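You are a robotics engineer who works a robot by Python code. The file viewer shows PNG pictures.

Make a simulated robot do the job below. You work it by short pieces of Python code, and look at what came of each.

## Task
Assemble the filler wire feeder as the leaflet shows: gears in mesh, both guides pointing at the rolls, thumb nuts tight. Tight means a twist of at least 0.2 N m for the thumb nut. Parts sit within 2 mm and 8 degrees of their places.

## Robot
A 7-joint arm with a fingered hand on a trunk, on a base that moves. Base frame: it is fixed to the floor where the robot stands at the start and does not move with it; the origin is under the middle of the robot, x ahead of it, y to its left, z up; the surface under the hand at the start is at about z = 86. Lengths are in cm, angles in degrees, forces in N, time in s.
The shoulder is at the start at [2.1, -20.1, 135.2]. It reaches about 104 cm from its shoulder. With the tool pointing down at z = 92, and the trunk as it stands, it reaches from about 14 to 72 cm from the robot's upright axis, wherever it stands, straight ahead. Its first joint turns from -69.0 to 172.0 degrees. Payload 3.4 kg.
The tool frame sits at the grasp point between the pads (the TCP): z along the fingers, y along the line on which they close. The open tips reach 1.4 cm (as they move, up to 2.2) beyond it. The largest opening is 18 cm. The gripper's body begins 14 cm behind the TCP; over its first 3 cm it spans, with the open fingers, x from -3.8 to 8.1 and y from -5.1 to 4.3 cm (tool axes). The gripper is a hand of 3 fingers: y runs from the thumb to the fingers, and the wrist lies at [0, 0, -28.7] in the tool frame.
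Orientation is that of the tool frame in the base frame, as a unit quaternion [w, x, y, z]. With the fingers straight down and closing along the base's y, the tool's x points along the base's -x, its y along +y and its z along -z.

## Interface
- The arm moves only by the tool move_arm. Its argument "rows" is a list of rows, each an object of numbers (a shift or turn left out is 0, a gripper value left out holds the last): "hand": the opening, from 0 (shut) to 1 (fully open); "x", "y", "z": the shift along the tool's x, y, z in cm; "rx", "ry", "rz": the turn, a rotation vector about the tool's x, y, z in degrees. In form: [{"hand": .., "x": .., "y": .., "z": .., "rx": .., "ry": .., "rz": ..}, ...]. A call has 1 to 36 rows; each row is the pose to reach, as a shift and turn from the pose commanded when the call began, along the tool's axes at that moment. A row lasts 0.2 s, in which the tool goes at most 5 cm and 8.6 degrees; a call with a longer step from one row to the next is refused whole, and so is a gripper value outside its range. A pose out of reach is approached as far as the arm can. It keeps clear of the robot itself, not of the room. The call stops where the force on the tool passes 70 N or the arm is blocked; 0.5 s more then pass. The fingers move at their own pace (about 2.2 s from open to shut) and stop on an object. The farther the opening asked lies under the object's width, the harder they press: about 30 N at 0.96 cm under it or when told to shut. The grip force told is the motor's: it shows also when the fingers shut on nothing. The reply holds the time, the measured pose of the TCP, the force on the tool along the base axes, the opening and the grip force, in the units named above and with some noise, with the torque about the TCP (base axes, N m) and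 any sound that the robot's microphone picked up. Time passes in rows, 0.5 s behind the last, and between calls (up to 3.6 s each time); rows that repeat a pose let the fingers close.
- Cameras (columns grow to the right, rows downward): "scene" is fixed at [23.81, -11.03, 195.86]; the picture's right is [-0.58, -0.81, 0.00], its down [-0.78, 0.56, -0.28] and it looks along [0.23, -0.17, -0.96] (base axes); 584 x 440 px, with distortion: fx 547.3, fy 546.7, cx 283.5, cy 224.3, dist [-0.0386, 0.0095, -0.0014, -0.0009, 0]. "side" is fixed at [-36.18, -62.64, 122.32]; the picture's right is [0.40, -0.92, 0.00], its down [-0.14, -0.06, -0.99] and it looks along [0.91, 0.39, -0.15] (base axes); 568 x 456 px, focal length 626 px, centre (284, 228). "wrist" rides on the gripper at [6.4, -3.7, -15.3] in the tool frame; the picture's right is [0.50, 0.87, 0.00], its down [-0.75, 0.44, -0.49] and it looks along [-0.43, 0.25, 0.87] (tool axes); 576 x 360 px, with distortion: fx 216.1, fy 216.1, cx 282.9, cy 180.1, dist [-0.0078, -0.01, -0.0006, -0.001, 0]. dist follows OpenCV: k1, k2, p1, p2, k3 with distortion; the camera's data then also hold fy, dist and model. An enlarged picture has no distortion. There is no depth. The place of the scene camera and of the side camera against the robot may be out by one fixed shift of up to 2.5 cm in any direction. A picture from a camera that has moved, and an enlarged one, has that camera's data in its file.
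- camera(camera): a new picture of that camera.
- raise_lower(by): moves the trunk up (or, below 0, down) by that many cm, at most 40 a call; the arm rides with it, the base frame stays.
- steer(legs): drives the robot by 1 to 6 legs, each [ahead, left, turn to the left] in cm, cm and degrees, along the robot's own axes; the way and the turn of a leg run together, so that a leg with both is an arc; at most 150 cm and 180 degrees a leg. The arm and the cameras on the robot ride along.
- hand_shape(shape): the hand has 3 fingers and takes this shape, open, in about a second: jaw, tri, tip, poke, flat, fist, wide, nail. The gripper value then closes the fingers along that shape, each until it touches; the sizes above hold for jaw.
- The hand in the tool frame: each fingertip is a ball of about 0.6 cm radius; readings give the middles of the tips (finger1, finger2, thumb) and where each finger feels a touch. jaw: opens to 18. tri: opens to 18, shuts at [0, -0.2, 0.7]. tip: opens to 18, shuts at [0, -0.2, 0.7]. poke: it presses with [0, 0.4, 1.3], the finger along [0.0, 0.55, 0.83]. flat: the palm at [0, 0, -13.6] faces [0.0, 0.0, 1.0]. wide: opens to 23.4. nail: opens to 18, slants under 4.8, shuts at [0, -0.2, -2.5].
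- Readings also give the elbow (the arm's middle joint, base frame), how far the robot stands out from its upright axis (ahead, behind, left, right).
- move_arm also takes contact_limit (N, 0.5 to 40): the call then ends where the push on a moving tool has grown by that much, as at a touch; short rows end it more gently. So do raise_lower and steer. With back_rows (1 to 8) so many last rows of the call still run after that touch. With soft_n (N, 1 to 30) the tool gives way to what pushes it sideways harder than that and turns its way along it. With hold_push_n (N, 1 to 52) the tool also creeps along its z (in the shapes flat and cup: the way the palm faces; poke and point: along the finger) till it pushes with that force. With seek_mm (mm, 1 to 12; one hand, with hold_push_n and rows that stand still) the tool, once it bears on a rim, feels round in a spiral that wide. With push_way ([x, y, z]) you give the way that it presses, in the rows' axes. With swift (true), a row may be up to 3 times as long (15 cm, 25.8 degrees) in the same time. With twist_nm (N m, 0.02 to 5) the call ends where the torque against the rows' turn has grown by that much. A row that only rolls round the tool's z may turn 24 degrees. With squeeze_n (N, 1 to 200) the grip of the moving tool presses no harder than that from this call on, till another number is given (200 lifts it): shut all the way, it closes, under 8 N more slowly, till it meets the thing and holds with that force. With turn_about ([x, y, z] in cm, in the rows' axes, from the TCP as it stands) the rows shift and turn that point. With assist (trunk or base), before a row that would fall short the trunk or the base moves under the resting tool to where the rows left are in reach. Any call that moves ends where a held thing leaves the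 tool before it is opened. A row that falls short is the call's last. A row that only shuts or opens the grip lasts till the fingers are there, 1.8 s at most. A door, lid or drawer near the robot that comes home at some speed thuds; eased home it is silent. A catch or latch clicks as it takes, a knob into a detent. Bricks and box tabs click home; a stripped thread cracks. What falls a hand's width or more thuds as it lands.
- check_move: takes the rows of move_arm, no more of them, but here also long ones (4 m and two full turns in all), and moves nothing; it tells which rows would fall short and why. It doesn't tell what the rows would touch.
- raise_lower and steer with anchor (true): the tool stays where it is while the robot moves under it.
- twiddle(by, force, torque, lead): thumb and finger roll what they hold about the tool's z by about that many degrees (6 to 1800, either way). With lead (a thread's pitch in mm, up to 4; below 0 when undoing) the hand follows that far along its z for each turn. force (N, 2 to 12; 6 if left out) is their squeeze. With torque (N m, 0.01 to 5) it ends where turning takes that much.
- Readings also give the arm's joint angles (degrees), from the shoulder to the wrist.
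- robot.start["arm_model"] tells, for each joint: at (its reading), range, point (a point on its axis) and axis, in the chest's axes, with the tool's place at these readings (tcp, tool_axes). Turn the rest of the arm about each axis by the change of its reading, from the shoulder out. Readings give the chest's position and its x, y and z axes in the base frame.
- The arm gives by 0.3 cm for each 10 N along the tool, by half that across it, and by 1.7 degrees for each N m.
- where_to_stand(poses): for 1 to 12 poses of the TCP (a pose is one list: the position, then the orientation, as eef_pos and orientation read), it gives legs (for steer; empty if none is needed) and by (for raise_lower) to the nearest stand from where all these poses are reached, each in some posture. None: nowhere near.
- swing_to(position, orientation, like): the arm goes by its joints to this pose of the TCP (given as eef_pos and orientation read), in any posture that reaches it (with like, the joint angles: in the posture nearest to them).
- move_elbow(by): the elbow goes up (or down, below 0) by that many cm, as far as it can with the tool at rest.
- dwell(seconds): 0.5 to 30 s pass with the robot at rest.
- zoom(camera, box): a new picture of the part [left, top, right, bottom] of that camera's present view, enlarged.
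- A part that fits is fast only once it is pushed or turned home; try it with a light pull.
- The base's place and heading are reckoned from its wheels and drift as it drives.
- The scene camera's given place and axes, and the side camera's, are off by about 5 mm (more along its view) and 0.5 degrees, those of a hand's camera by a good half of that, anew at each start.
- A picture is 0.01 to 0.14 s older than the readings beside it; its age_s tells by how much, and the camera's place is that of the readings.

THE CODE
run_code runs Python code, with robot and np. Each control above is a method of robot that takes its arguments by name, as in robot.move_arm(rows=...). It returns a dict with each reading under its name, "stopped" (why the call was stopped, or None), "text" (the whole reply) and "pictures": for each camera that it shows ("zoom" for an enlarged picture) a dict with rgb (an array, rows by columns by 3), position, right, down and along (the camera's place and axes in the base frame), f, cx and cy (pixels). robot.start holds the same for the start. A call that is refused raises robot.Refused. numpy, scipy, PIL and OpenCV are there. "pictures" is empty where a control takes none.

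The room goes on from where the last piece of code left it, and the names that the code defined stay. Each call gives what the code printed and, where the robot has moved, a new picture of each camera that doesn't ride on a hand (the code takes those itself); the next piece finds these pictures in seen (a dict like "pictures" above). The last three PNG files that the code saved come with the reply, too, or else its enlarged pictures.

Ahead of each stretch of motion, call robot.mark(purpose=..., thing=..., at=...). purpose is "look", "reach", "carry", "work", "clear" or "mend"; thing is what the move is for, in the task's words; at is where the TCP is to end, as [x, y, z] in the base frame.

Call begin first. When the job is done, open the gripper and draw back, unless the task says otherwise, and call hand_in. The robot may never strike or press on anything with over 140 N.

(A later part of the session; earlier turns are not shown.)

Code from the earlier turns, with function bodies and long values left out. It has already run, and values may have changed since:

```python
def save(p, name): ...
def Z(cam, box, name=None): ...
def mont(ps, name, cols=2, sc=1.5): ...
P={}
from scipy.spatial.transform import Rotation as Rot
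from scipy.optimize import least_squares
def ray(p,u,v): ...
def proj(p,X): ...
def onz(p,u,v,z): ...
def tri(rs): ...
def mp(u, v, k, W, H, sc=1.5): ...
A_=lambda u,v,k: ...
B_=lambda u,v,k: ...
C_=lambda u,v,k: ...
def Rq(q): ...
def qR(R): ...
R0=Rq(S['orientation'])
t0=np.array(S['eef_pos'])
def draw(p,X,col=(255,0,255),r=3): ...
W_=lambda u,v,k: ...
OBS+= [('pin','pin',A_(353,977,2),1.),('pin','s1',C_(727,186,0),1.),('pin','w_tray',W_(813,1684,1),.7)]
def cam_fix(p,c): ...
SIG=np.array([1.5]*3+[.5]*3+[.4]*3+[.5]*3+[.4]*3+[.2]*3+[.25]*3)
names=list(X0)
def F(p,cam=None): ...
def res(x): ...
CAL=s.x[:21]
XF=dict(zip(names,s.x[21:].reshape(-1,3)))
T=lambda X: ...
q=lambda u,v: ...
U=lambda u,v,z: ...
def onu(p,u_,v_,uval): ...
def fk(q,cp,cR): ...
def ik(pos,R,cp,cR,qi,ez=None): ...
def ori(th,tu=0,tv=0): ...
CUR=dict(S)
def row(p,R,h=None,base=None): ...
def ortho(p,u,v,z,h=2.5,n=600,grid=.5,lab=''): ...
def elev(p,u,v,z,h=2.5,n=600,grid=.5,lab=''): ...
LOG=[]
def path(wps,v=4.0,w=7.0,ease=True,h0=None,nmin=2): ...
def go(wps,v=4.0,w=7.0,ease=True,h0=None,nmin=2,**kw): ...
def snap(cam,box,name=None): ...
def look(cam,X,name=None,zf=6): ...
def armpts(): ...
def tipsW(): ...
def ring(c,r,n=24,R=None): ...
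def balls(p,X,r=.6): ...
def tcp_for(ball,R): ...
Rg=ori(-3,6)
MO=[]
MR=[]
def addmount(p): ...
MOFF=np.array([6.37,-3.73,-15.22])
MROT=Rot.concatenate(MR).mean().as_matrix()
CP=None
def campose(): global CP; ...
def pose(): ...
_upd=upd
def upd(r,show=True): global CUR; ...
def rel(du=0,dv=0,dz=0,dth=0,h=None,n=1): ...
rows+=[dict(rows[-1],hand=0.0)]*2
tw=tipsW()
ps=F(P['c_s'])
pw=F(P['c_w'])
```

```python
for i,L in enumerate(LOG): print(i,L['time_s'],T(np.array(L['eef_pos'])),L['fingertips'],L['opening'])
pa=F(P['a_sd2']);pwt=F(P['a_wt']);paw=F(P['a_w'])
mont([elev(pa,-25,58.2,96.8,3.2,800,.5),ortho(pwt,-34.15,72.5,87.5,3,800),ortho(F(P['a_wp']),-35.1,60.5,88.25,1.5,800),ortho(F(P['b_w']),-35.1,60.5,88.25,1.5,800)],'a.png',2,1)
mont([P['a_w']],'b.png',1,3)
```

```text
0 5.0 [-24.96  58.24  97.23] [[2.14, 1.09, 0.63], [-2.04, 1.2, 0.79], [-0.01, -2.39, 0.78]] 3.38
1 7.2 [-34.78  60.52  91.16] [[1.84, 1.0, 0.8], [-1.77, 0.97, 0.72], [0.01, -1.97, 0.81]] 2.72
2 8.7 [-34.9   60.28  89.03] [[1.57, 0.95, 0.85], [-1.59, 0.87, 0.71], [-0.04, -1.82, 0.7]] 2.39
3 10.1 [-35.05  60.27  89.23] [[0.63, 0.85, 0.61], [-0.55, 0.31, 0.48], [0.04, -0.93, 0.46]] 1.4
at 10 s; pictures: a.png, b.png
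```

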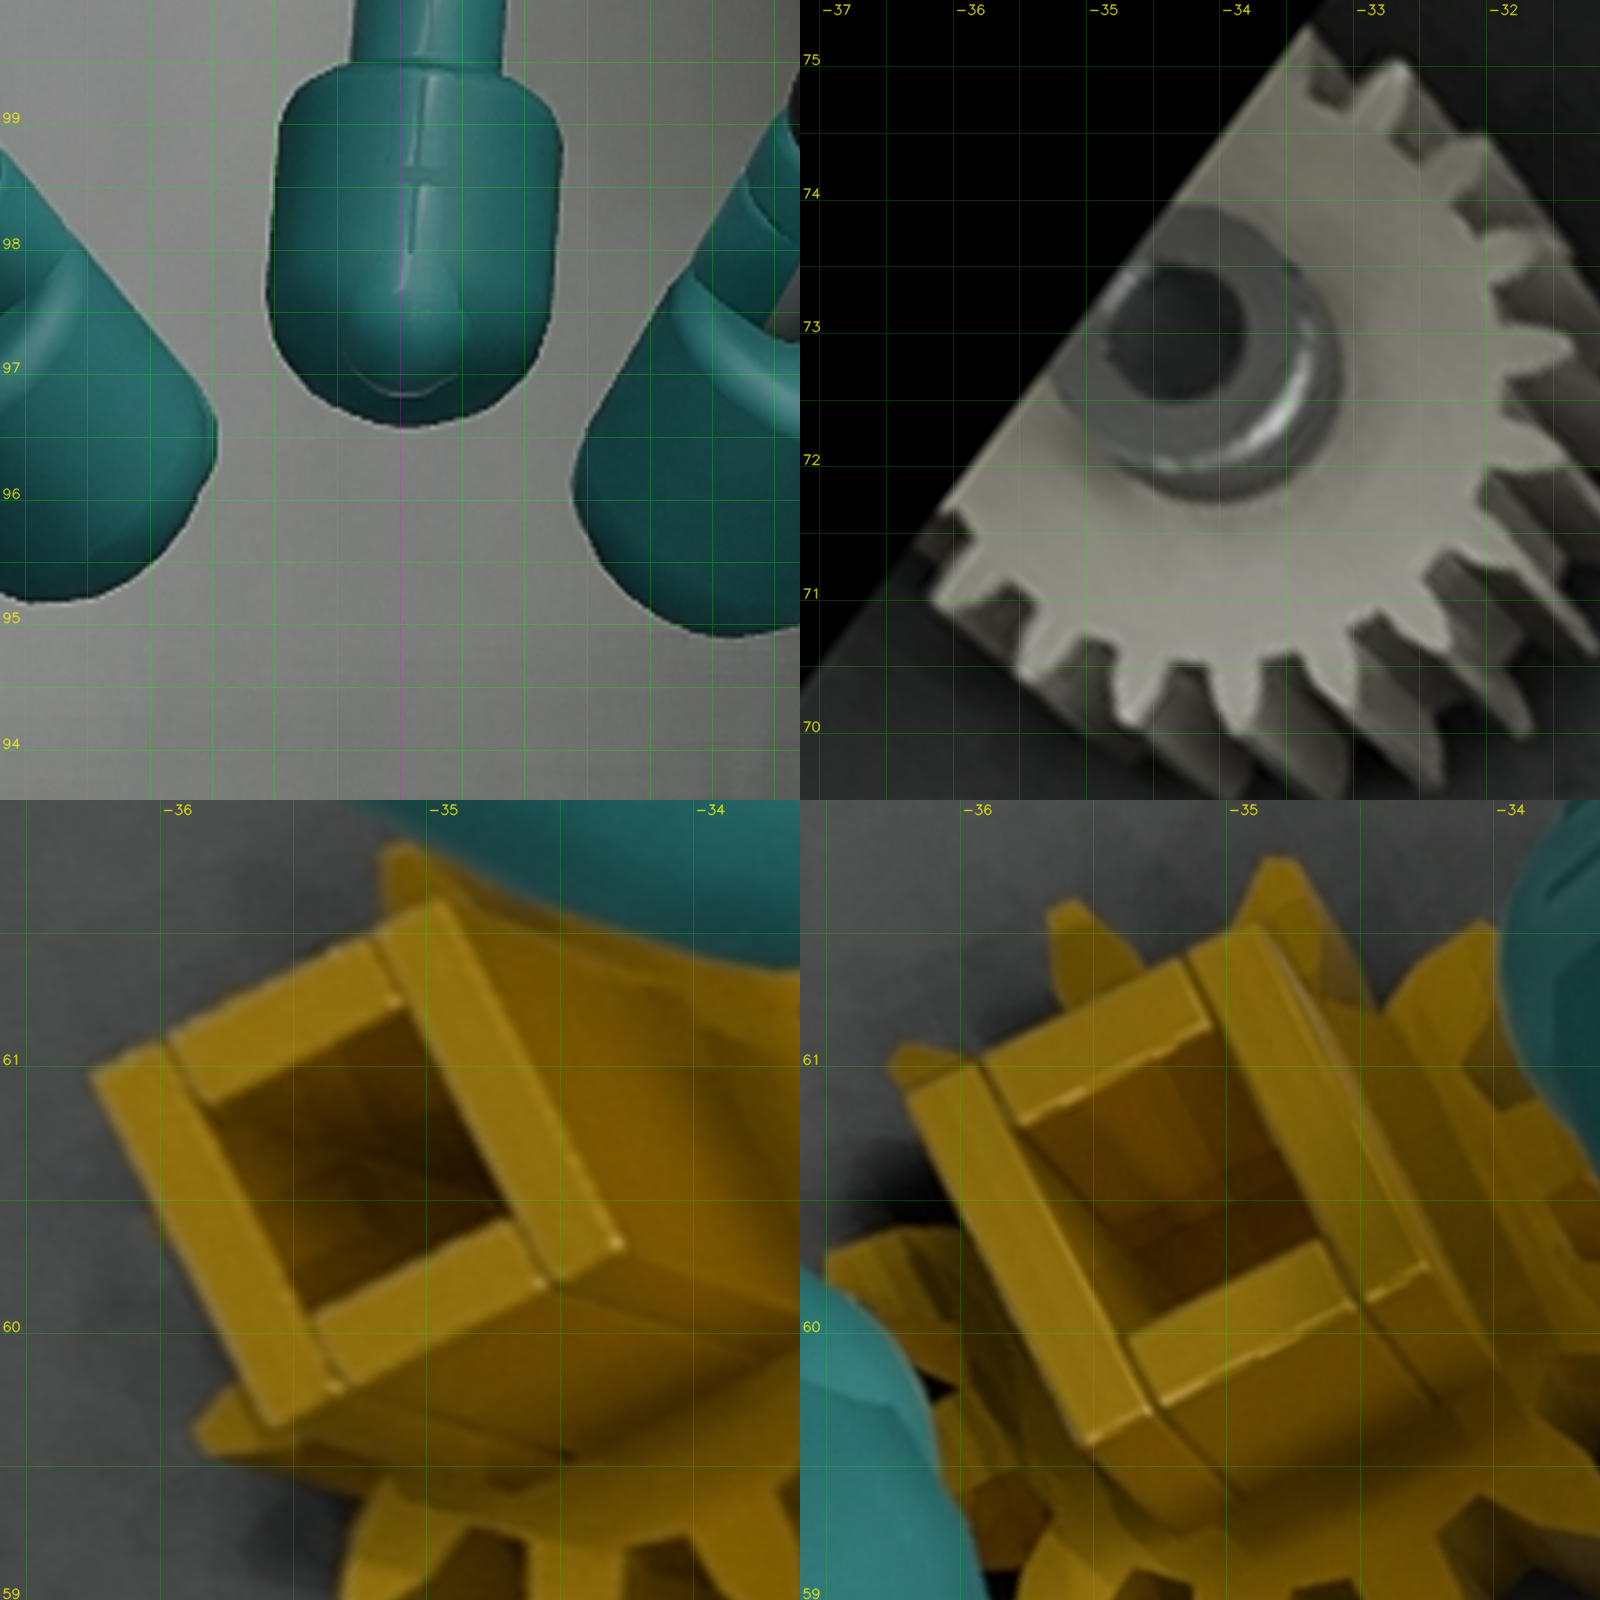

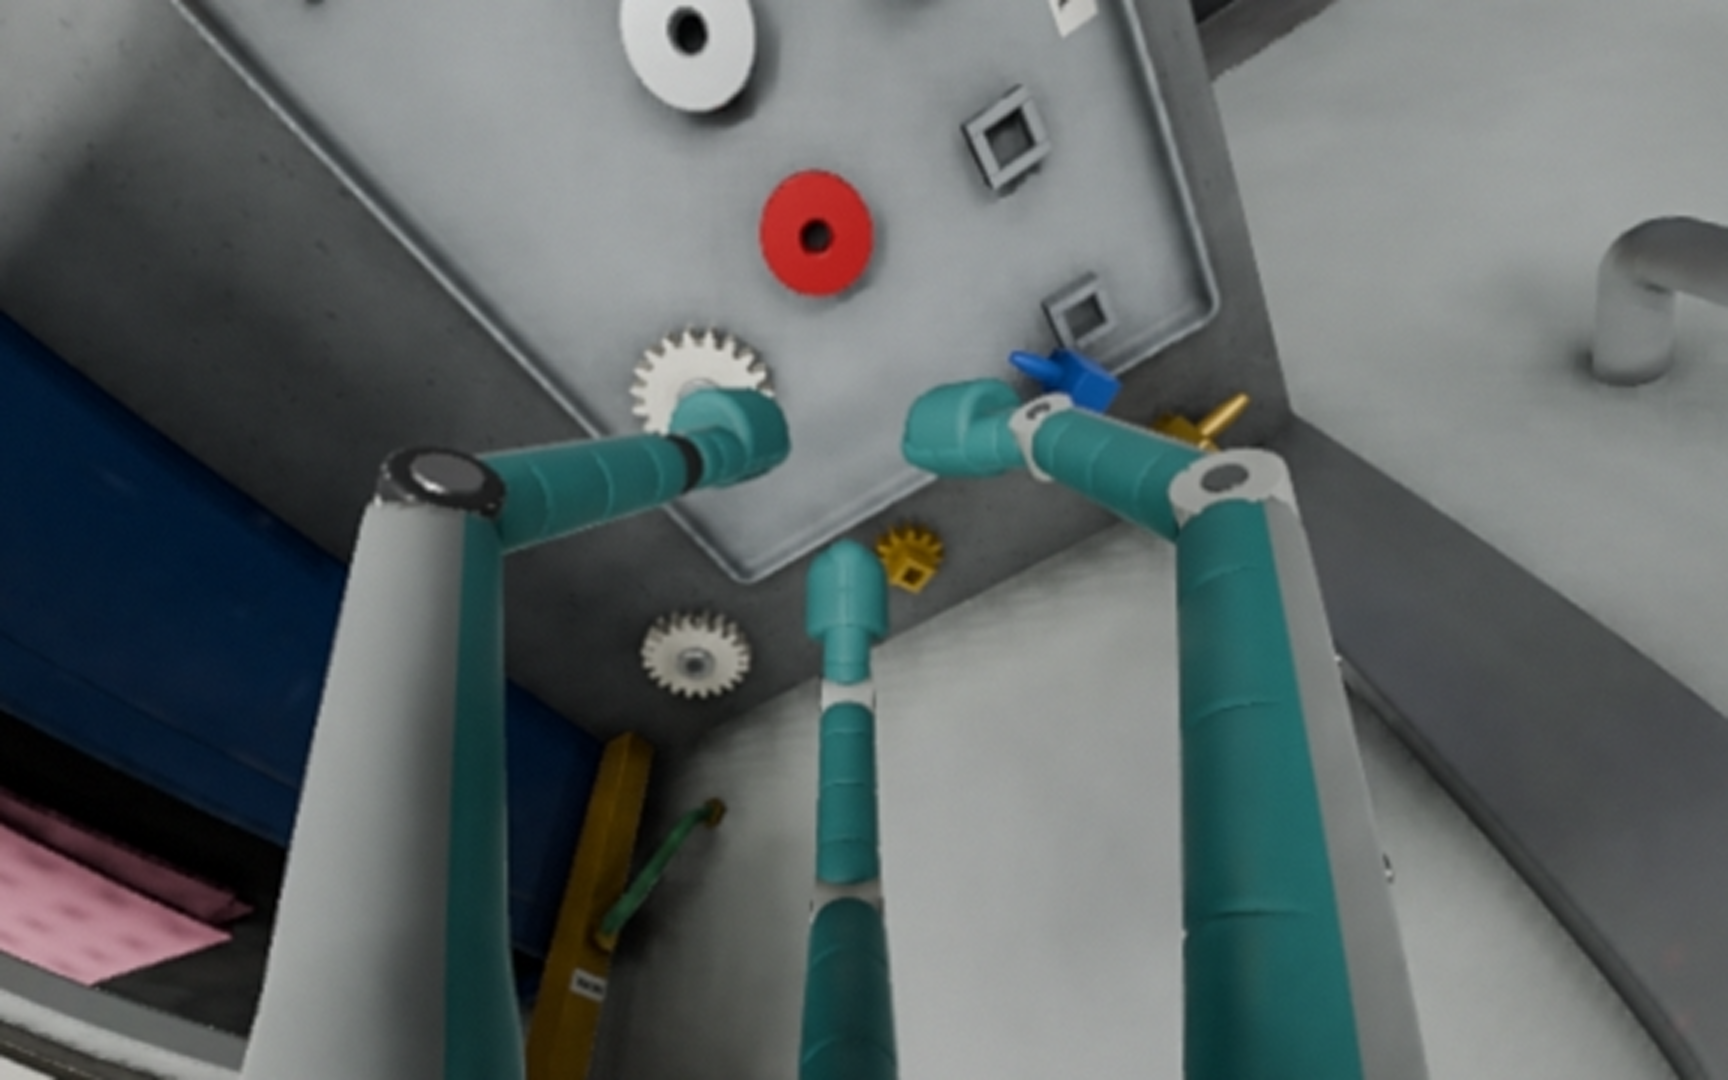

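```python
def o2p(pc,name,u,v,z,h,n,x,y):   # pixel of an ortho view -> pixel of the source picture
    return proj(pc,U(u-h+(x+.5)/n*2*h,v+h-(y+.5)/n*2*h,z))[0]
def e2p(pc,u,v,z,h,n,x,y):
    c=U(u,v,z);d=c-pc['position'];d[2]=0;d/=np.linalg.norm(d);rt=np.array([d[1],-d[0],0])
    return proj(pc,c+rt*(-h+(x+.5)/n*2*h)+np.array([0,0,h-(y+.5)/n*2*h]))[0]
OBS2=list(OBS)
OBS2.append(('pin','a_wp',o2p(F(P['a_wp']),'',-35.1,60.5,88.25,1.5,800,np.mean([90,442,626,272]),np.mean([1076,900,1247,1428])-800),.7))
OBS2.append(('pin','b_w',o2p(F(P['b_w']),'',-35.1,60.5,88.25,1.5,800,np.mean([905,1260,1432,1082])-800,np.mean([1096,922,1268,1446])-800),.7))
OBS2.append(('gearA','a_wt',o2p(F(P['a_wt']),'',-34.15,72.5,87.5,3,800,1175-800,332),.7))
OBS2.append(('red1','a_w',((816.5+.5)/3-.5,(234+.5)/3-.5),.4));OBS2.append(('grey1','a_w',((688+.5)/3-.5,(31+.5)/3-.5),.5))
GRP={'w_base2':0,'w_tray':0,'w_t3':0,'a_wp':1,'a_wt':1,'a_w':1,'b_w':2}
def ballT(r): return np.array([[.866*r,.5*r,.72],[-.866*r,.5*r,.72],[0,-r,.72]])
def avgpose(k):
    p=P[k];M=Rot.from_matrix(np.stack([p['right'],p['down'],p['along']],1)).as_matrix();R=M@MROT.T
    return np.array(p['position'])-R@MOFF,R
PS=[avgpose('w_base2'),avgpose('a_w'),avgpose('b_w')]
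PR=[(t0,R0),(P['a_w']['t'],P['a_w']['R']),(P['b_w']['t'],P['b_w']['R'])]
BO=[(0,'f_sd',ballT(9.57)[1],np.array([(1203-759)/1.3,(1008-593)/1.3]),3),(0,'f_sd',ballT(9.57)[0],np.array([(1017-759)/1.3,(1092-593)/1.3]),6),
    (0,'w_t3',ballT(9.57)[1],np.array([370/1.3,(723-593)/1.3]),3),
    (1,'a_sd2',ballT(2.37)[0],e2p(pa,-25,58.2,96.8,3.2,800,143,438),1.5),(1,'a_sd2',ballT(2.37)[1],e2p(pa,-25,58.2,96.8,3.2,800,405,324),1.5),(1,'a_sd2',ballT(2.37)[2],e2p(pa,-25,58.2,96.8,3.2,800,647,484),1.5),
    (1,'a_wp',ballT(2.37)[1],np.array([(1105-876)/1.5,(918-684)/1.5]),3),
    (2,'b_s',ballT(2.02)[0],e2p(F(P['b_s']),-35,60.4,89,3,800,149,170),1.5)]
def res2(x):
    c=x[:21];D=x[21:39].reshape(3,6);X=dict(zip(names,x[39:].reshape(-1,3)));r=list(c/SIG)+list((D/np.array([.07]*3+[.1]*3)).ravel())
    cf={}
    for k in set(o[1] for o in OBS2)|set(b[1] for b in BO):
        p=dict(P[k])
        if k in GRP:p['dpose']=D[GRP[k]]
        cf[k]=cam_fix(p,c)
    for g in range(3): r+=list((PS[g][0]+D[g,:3]-PR[g][0])/.08)
    for k,a,uv,s in OBS2: r+=list((proj(cf[a],X[k])[0]-uv)/s)
    for a,b,d in [('FL','BR',0),('FR','BL',0),('IN','OUT',0),('red1','red2',0),('red1','grey1',0),('red1','grey2',0),('nut1','nut2',0),('red1','gearB',0),('pin','gearA',.8),('yel','pin',1.35)]: r.append((X[a][2]-X[b][2]-d)/.02)
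    r.append((X['pin'][2]-88.15)/.12)
    for g,a,b,uv,s in BO:
        Rd=Rot.from_rotvec(np.radians(D[g,3:])).as_matrix();r+=list((proj(cf[a],PS[g][0]+D[g,:3]+Rd@PS[g][1]@b)[0]-uv)/s)
    return np.array(r)
s=least_squares(res2,np.r_[CAL,np.zeros(18),np.concatenate([XF[k] for k in names])])
CAL1=CAL.copy();XF1=dict(XF)
CAL=s.x[:21];XF=dict(zip(names,s.x[39:].reshape(-1,3)))
print(CAL.reshape(-1,3),s.x[21:39].reshape(3,6),s.cost,s.fun[-17:])
for k in names: print(k,T(XF[k]),T(XF[k]-XF1[k]))
```

```text
[[-0.41  0.02  1.22]
 [ 0.41  0.04 -0.36]
 [ 0.54 -0.68 -0.15]
 [-0.45 -0.04  0.5 ]
 [-0.49 -0.06  0.05]
 [-0.13  0.09  0.13]
 [-0.14  0.05 -0.05]] [[ 0.01 -0.02  0.   -0.02 -0.03 -0.02]
 [-0.02  0.09 -0.03  0.03  0.08  0.05]
 [-0.03 -0.01  0.05 -0.01 -0.   -0.  ]] 38.74580389075445 [ 1.62 -0.11 -0.52  0.28 -0.52 -0.21  0.74 -1.62  1.19  0.67 -1.26  0.46  0.27  0.03 -0.5   0.3   0.06]
FL [21.93 55.43 94.74] [-0.01  0.08 -0.13]
FR [27.88 55.43 94.03] [-0.01  0.08 -0.13]
BL [21.9  59.31 94.03] [-0.01  0.09 -0.13]
BR [27.89 59.31 94.74] [-0.    0.08 -0.12]
SQ [24.89 52.8  92.45] [-0.01  0.08 -0.14]
IN [17.52 57.39 91.33] [-0.01  0.09 -0.14]
OUT [32.28 57.39 91.34] [-0.    0.09 -0.13]
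gearA [-34.28  72.73  87.55] [-0.13  0.22 -0.26]
gearB [-23.43  63.11  87.94] [-0.09  0.16 -0.24]
blue [-30.36  50.74  90.07] [-0.12  0.13 -0.25]
yel [-35.99  47.77  89.7 ] [-0.14  0.13 -0.27]
red1 [-20.88  56.1   87.94] [-0.05  0.12 -0.21]
grey1 [-14.44  56.12  87.94] [-0.07  0.13 -0.21]
red2 [-7.92 55.1  87.94] [-0.06  0.12 -0.21]
grey2 [-3.94 49.51 87.94] [-0.06  0.1  -0.21]
nut1 [-15.34  49.33  88.72] [-0.07  0.11 -0.22]
nut2 [-10.15  49.32  88.71] [-0.07  0.11 -0.21]
pBL [-2.58 64.54 88.87] [-0.04  0.13 -0.19]
pFL [-1.38 60.85 88.52] [-0.04  0.12 -0.19]
pBR [ 2.87 66.47 87.37] [-0.03  0.13 -0.18]
pFR [ 4.08 62.79 87.03] [-0.03  0.12 -0.18]
pin [-35.14  60.54  88.34] [-0.15  0.15 -0.26]
at 10 s; pictures: none, as the robot has not moved
```

```python
robot.mark(purpose='mend',thing='pinion',at=[float(x) for x in U(-34.9,59.9,88.5)])
rows=[{'hand':.14}]+[dict(r,hand=.14) for r in rel(.05,-.35,0,n=1)]
upd(robot.move_arm(rows=rows))
tw=tipsW();print([T(x) for x in tw],T(np.array(CUR['eef_pos'])))
pw=look('wrist',XF['pin'],'c_w',5);ps=look('side',XF['pin']+[0,0,1],'c_s')
mont([ortho(pw,-35,60,88.3,2.5,800),elev(balls(ps,tw),-35,60,89,3,800,.5)],'a.png',2,1)
```

```text
t 11.8 stop None | uvz [-35.04  59.94  88.85] th -2.9 lean 5.9 -0.1 | F [ 0.68 -0.18 -0.2 ] M [-0.02 -0.01  0.  ] open 2.52 ff 0.1
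    fingertips: [[1.74, 0.94, 0.79], [-1.74, 1.01, 0.7], [0.04, -1.86, 0.65]] | joint angles: [63.9, 8.7, -70.1, 62.7, 60.8, -84.9, -7.7] | joints allow a turn about the tool's z of: [210.0, -160.0]
[array([-36.14,  58.25,  88.17]), array([-36.03,  61.73,  88.26]), array([-33.26,  59.8 ,  88.02])] [-34.97  59.91  88.9 ]
at 12 s; pictures: scene, side, a.png
```

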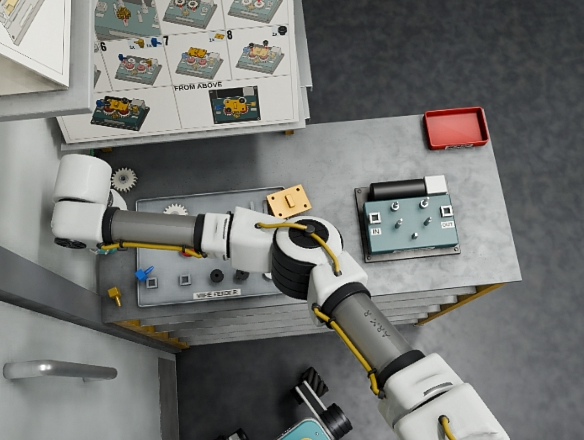

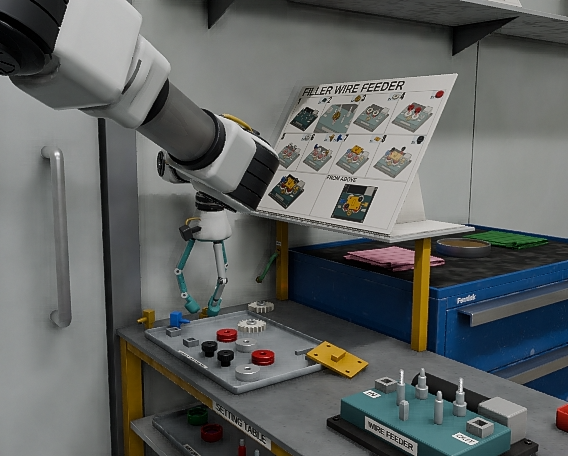

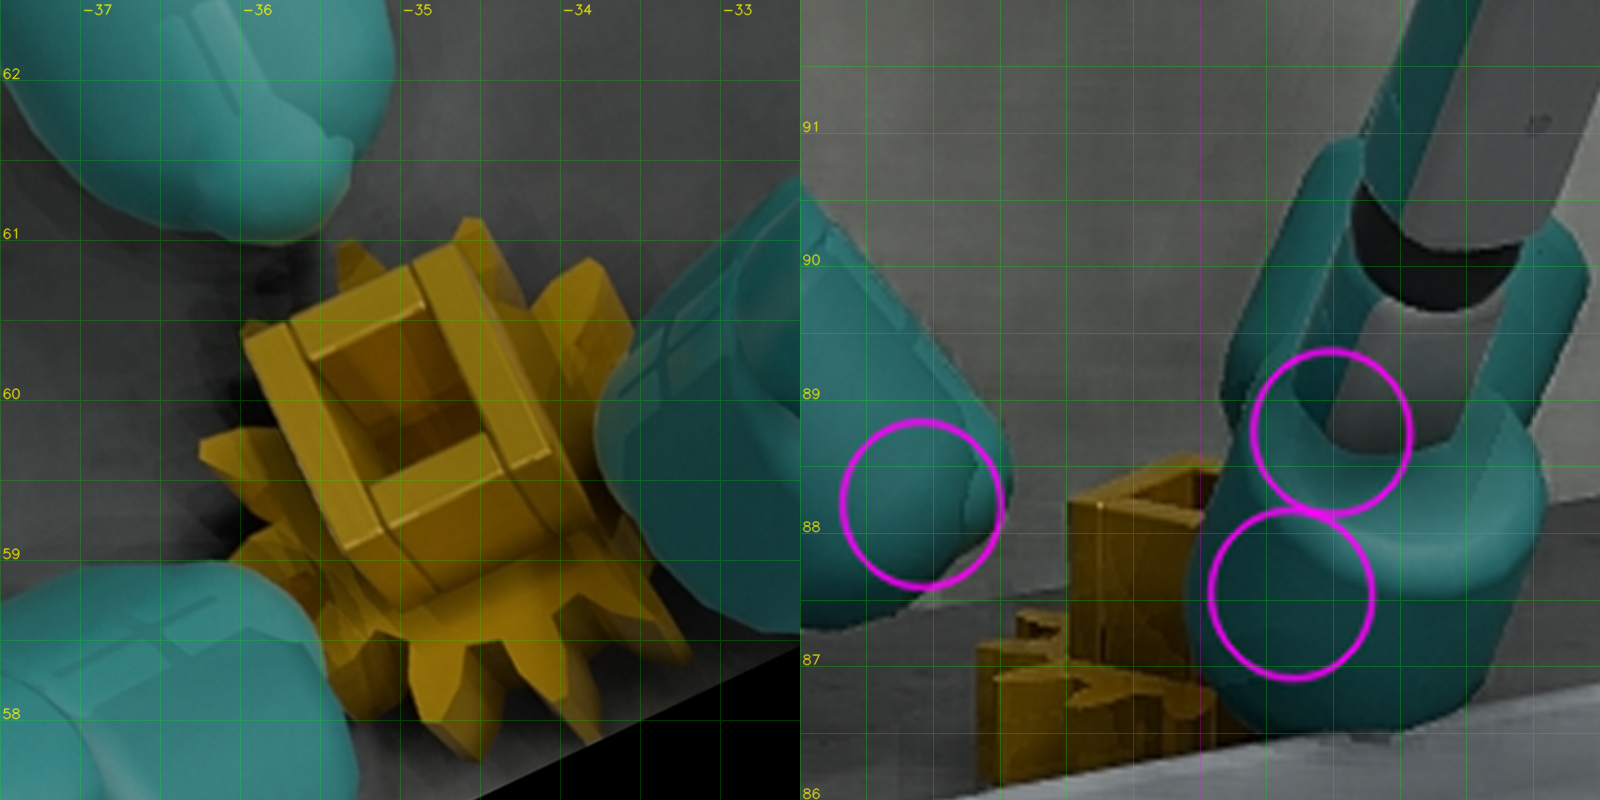

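```python
upd(robot.move_arm(rows=rel(.1,-.05,-.55,-2,n=3),contact_limit=3))
tw=tipsW();print([T(x) for x in tw],T(np.array(CUR['eef_pos'])))
pw=look('wrist',XF['pin'],'c_w',5);ps=look('side',XF['pin']+[0,0,1],'c_s')
mont([ortho(pw,-35,60,88.3,2.5,800),elev(ps,-35,60,89,3,800,.5)],'a.png',2,1)
```

```text
t 12.8 stop None | uvz [-34.84  59.93  88.3 ] th -4.9 lean 6.0 -0.1 | F [-0.94  0.03  0.6 ] M [-0.   -0.04 -0.01] open 2.53 ff 0.2
    fingertips: [[1.74, 0.94, 0.79], [-1.74, 1.01, 0.7], [0.04, -1.86, 0.65]] | touch: [-, -, [-0.2, -1.73, 1.12]] | joint angles: [63.3, 8.7, -69.9, 62.7, 60.3, -84.6, -6.0] | joints allow a turn about the tool's z of: [210.0, -170.0]
[array([-36.  ,  58.28,  87.62]), array([-35.77,  61.75,  87.7 ]), array([-33.07,  59.74,  87.46])] [-34.98  59.86  88.28]
at 13 s; pictures: scene, side, a.png
```

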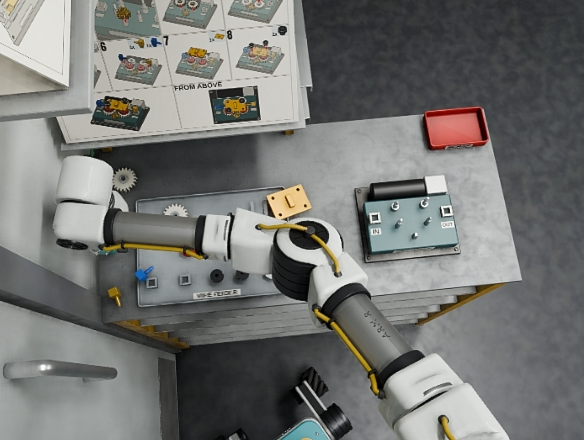

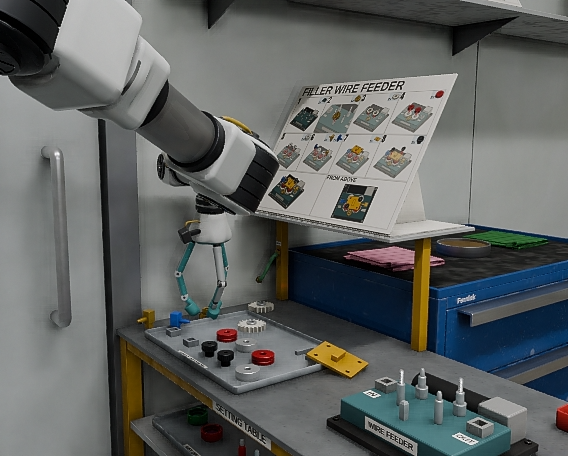

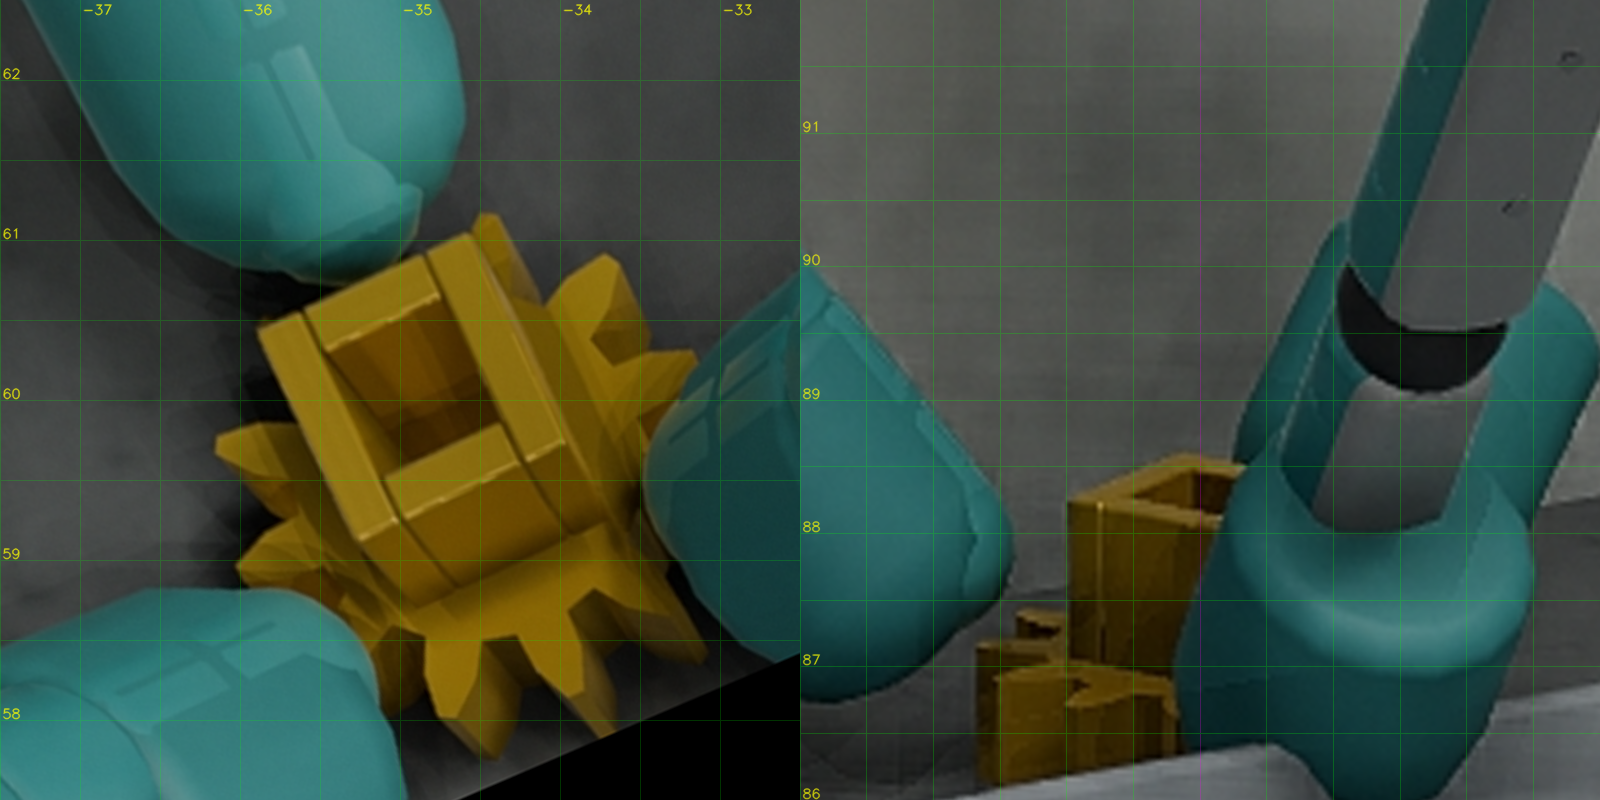

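```python
robot.mark(purpose='reach',thing='pinion',at=[float(x) for x in pose()[0]])
upd(robot.move_arm(rows=[{'hand':0.0},{'hand':0.0}],squeeze_n=7))
tw=tipsW();print([T(x) for x in tw],T(np.array(CUR['eef_pos'])))
pw=look('wrist',XF['pin'],'c_w',5);ps=look('side',XF['pin']+[0,0,1],'c_s')
mont([ortho(pw,-35,60,88.3,2.5,800),elev(ps,-35,60,89,3,800,.5)],'a.png',2,1)
```

```text
t 14.0 stop None | uvz [-34.83  59.92  88.29] th -4.9 lean 5.9 -0.1 | F [-0.12 -0.19  1.5 ] M [-0.02  0.01 -0.01] open 1.39 ff 4.8
    mean force: [-0.52, -0.1, 1.14] | fingertips: [[1.14, 0.38, 0.63], [-1.32, 0.5, 0.7], [0.03, -0.84, 0.55]] | touch: [[0.58, 0.39, 0.53], [-0.9, 0.47, 0.76], [0.13, -0.32, 0.59]] | joint angles: [63.3, 8.7, -70.0, 62.6, 60.3, -84.6, -6.0] | joints allow a turn about the tool's z of: [210.0, -170.0]
[array([-35.36,  58.82,  87.71]), array([-35.28,  61.28,  87.63]), array([-34.05,  59.82,  87.65])] [-34.95  59.85  88.26]
at 14 s; pictures: scene, side, a.png
```

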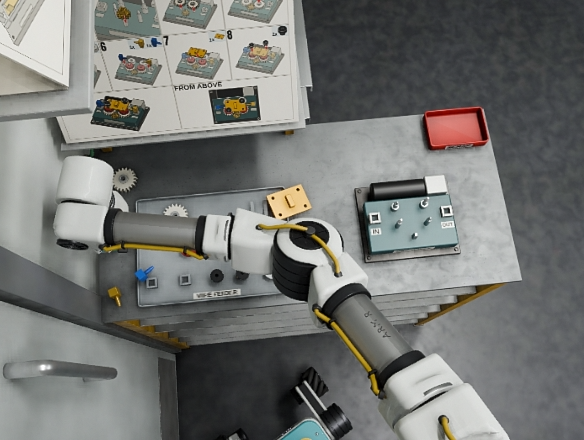

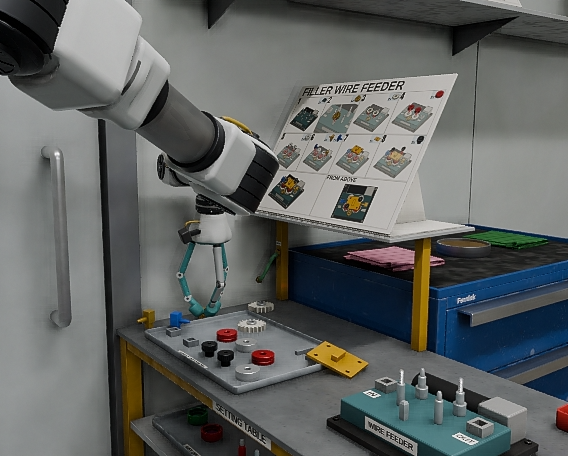

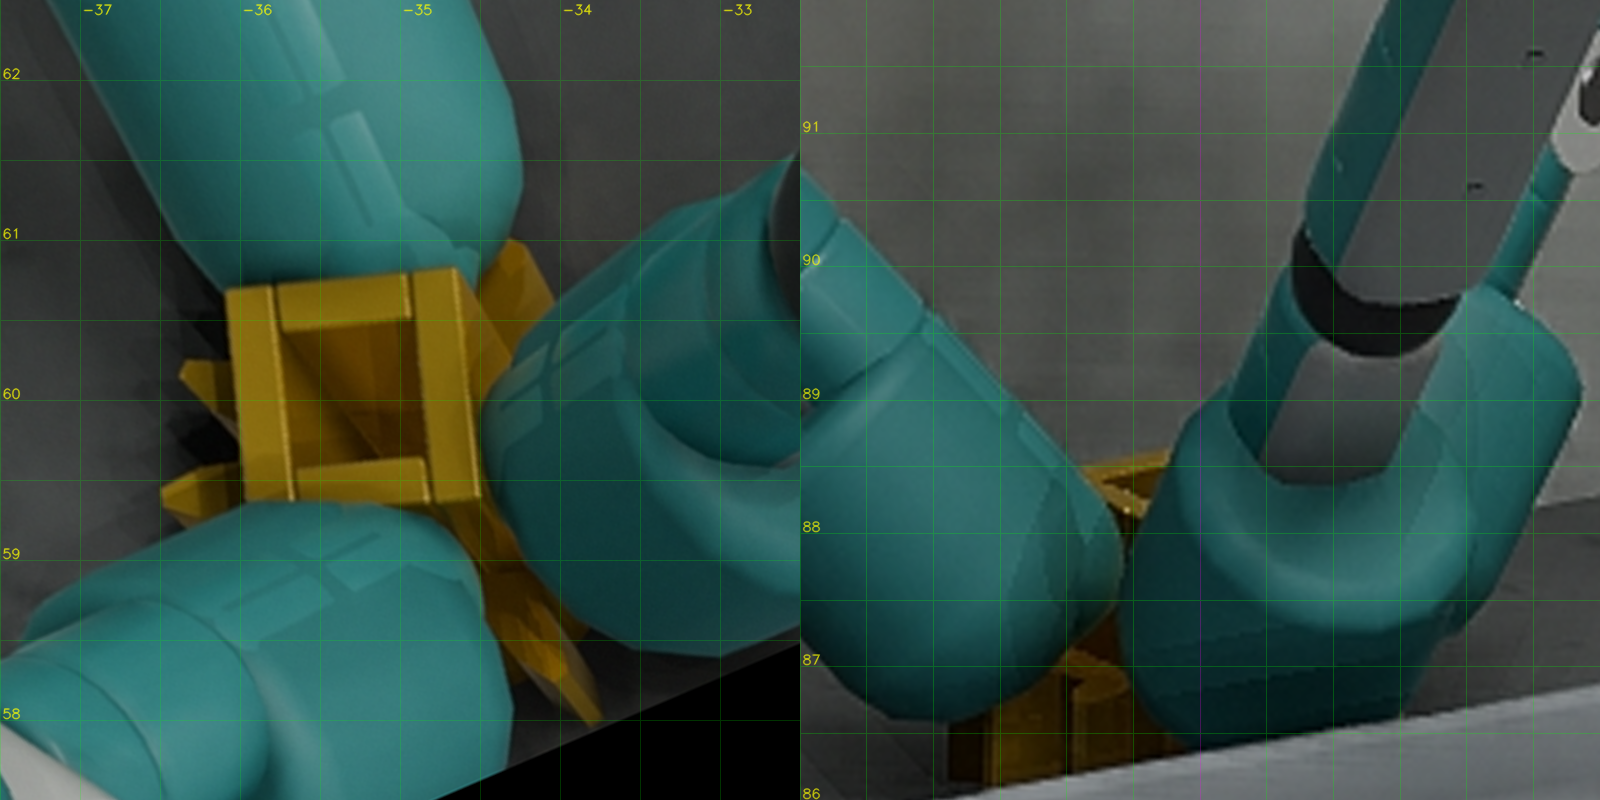

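```python
def Rz(a): return Rot.from_euler('z',a,degrees=True).as_matrix()
def mark(purpose,thing,at): robot.mark(purpose=purpose,thing=thing,at=[round(float(x),2) for x in at])
t,R=pose();Rp=Rz(-5)@R;tgt=U(25.35,52.62,95.55)
mark('carry','pinion',tgt)
go([(t+U(.15,0,1.5),R),(t+U(2.5,-.3,6.5),R),(U(-10,56,100),Rz(-2)@R),(U(21,52.2,99.5),Rp),(U(25.1,52.55,97),Rp),(tgt,Rp)],v=3.5,squeeze_n=8)
t,R=pose()
pw=look('wrist',t+U(0,0,-1.5),'d_w',5);ps=look('side',t+U(0,0,-2),'d_s');pc=look('scene',t+U(0,0,-2),'d_c')
mont([pw,ps,pc,snap('wrist',None,'d_wf')],'a.png',2,1.5)
```

```text
t 19.0 stop None | uvz [25.17 52.61 95.47] th -9.8 lean 6.1 -0.9 | F [-0.07 -0.27 -1.5 ] M [-0.04  0.    0.02] open 1.43 ff 7.9
    fingertips: [[1.03, 0.26, 0.6], [-1.22, 0.59, 0.7], [0.06, -0.67, 0.48]] | touch: [[0.67, 0.44, 0.62], [-0.91, 0.49, 0.73], [0.12, -0.27, 0.58]] | joint angles: [31.8, 105.6, -59.5, 131.4, 84.4, -55.4, -19.4] | joints allow a turn about the tool's z of: [190.0, -150.0]
at 19 s; pictures: scene, side, a.png
```

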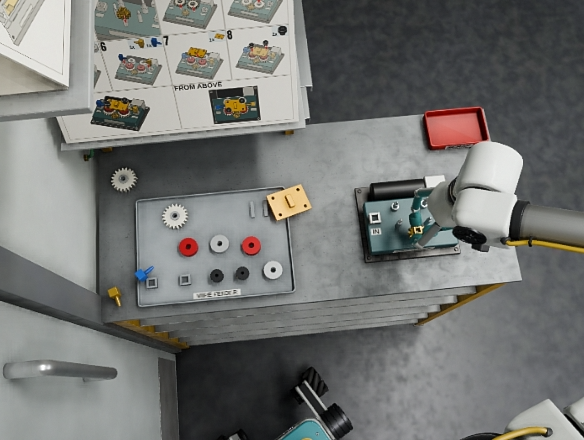

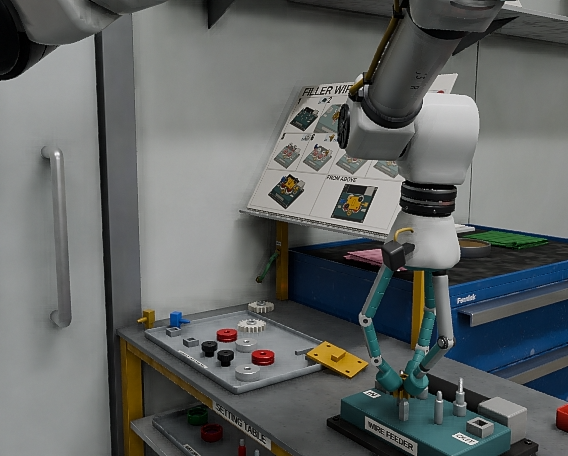

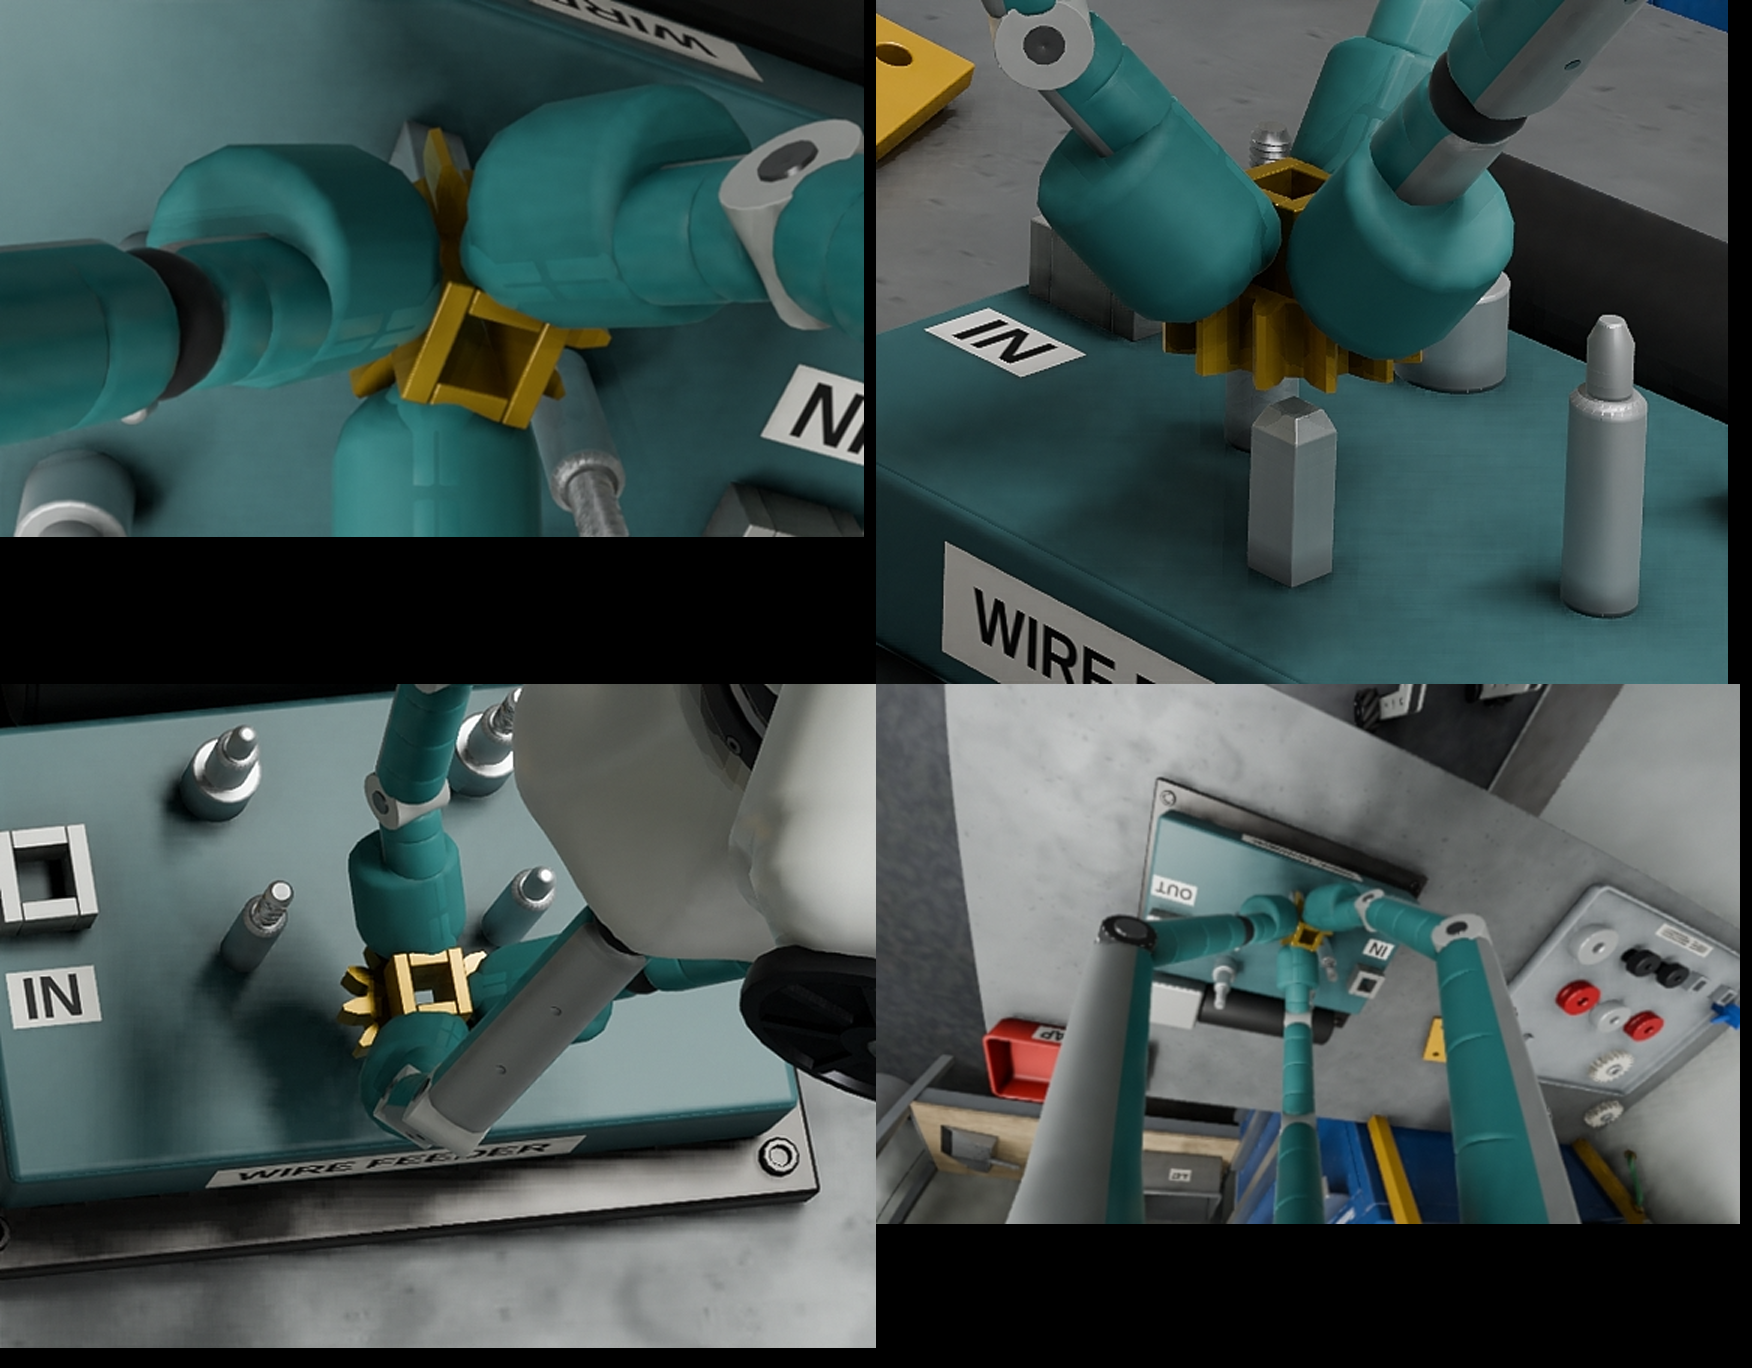

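```python
sq=T(XF['SQ'])
mont([ortho(pc,sq[0],sq[1],95.5,2,800),elev(ps,sq[0],sq[1],94,2.5,800),ortho(pw,sq[0],sq[1],95.5,2,800),ortho(ps,sq[0],sq[1],95.5,2,800)],'a.png',2,1)
print(sq,T(pc['position']),T(ps['position']),T(pw['position']))
```

```text
[24.89 52.8  92.45] [ -2.48  26.09 196.72] [ 72.79  -0.53 124.04] [ 29.29  45.62 110.1 ]
at 19 s; pictures: a.png
```

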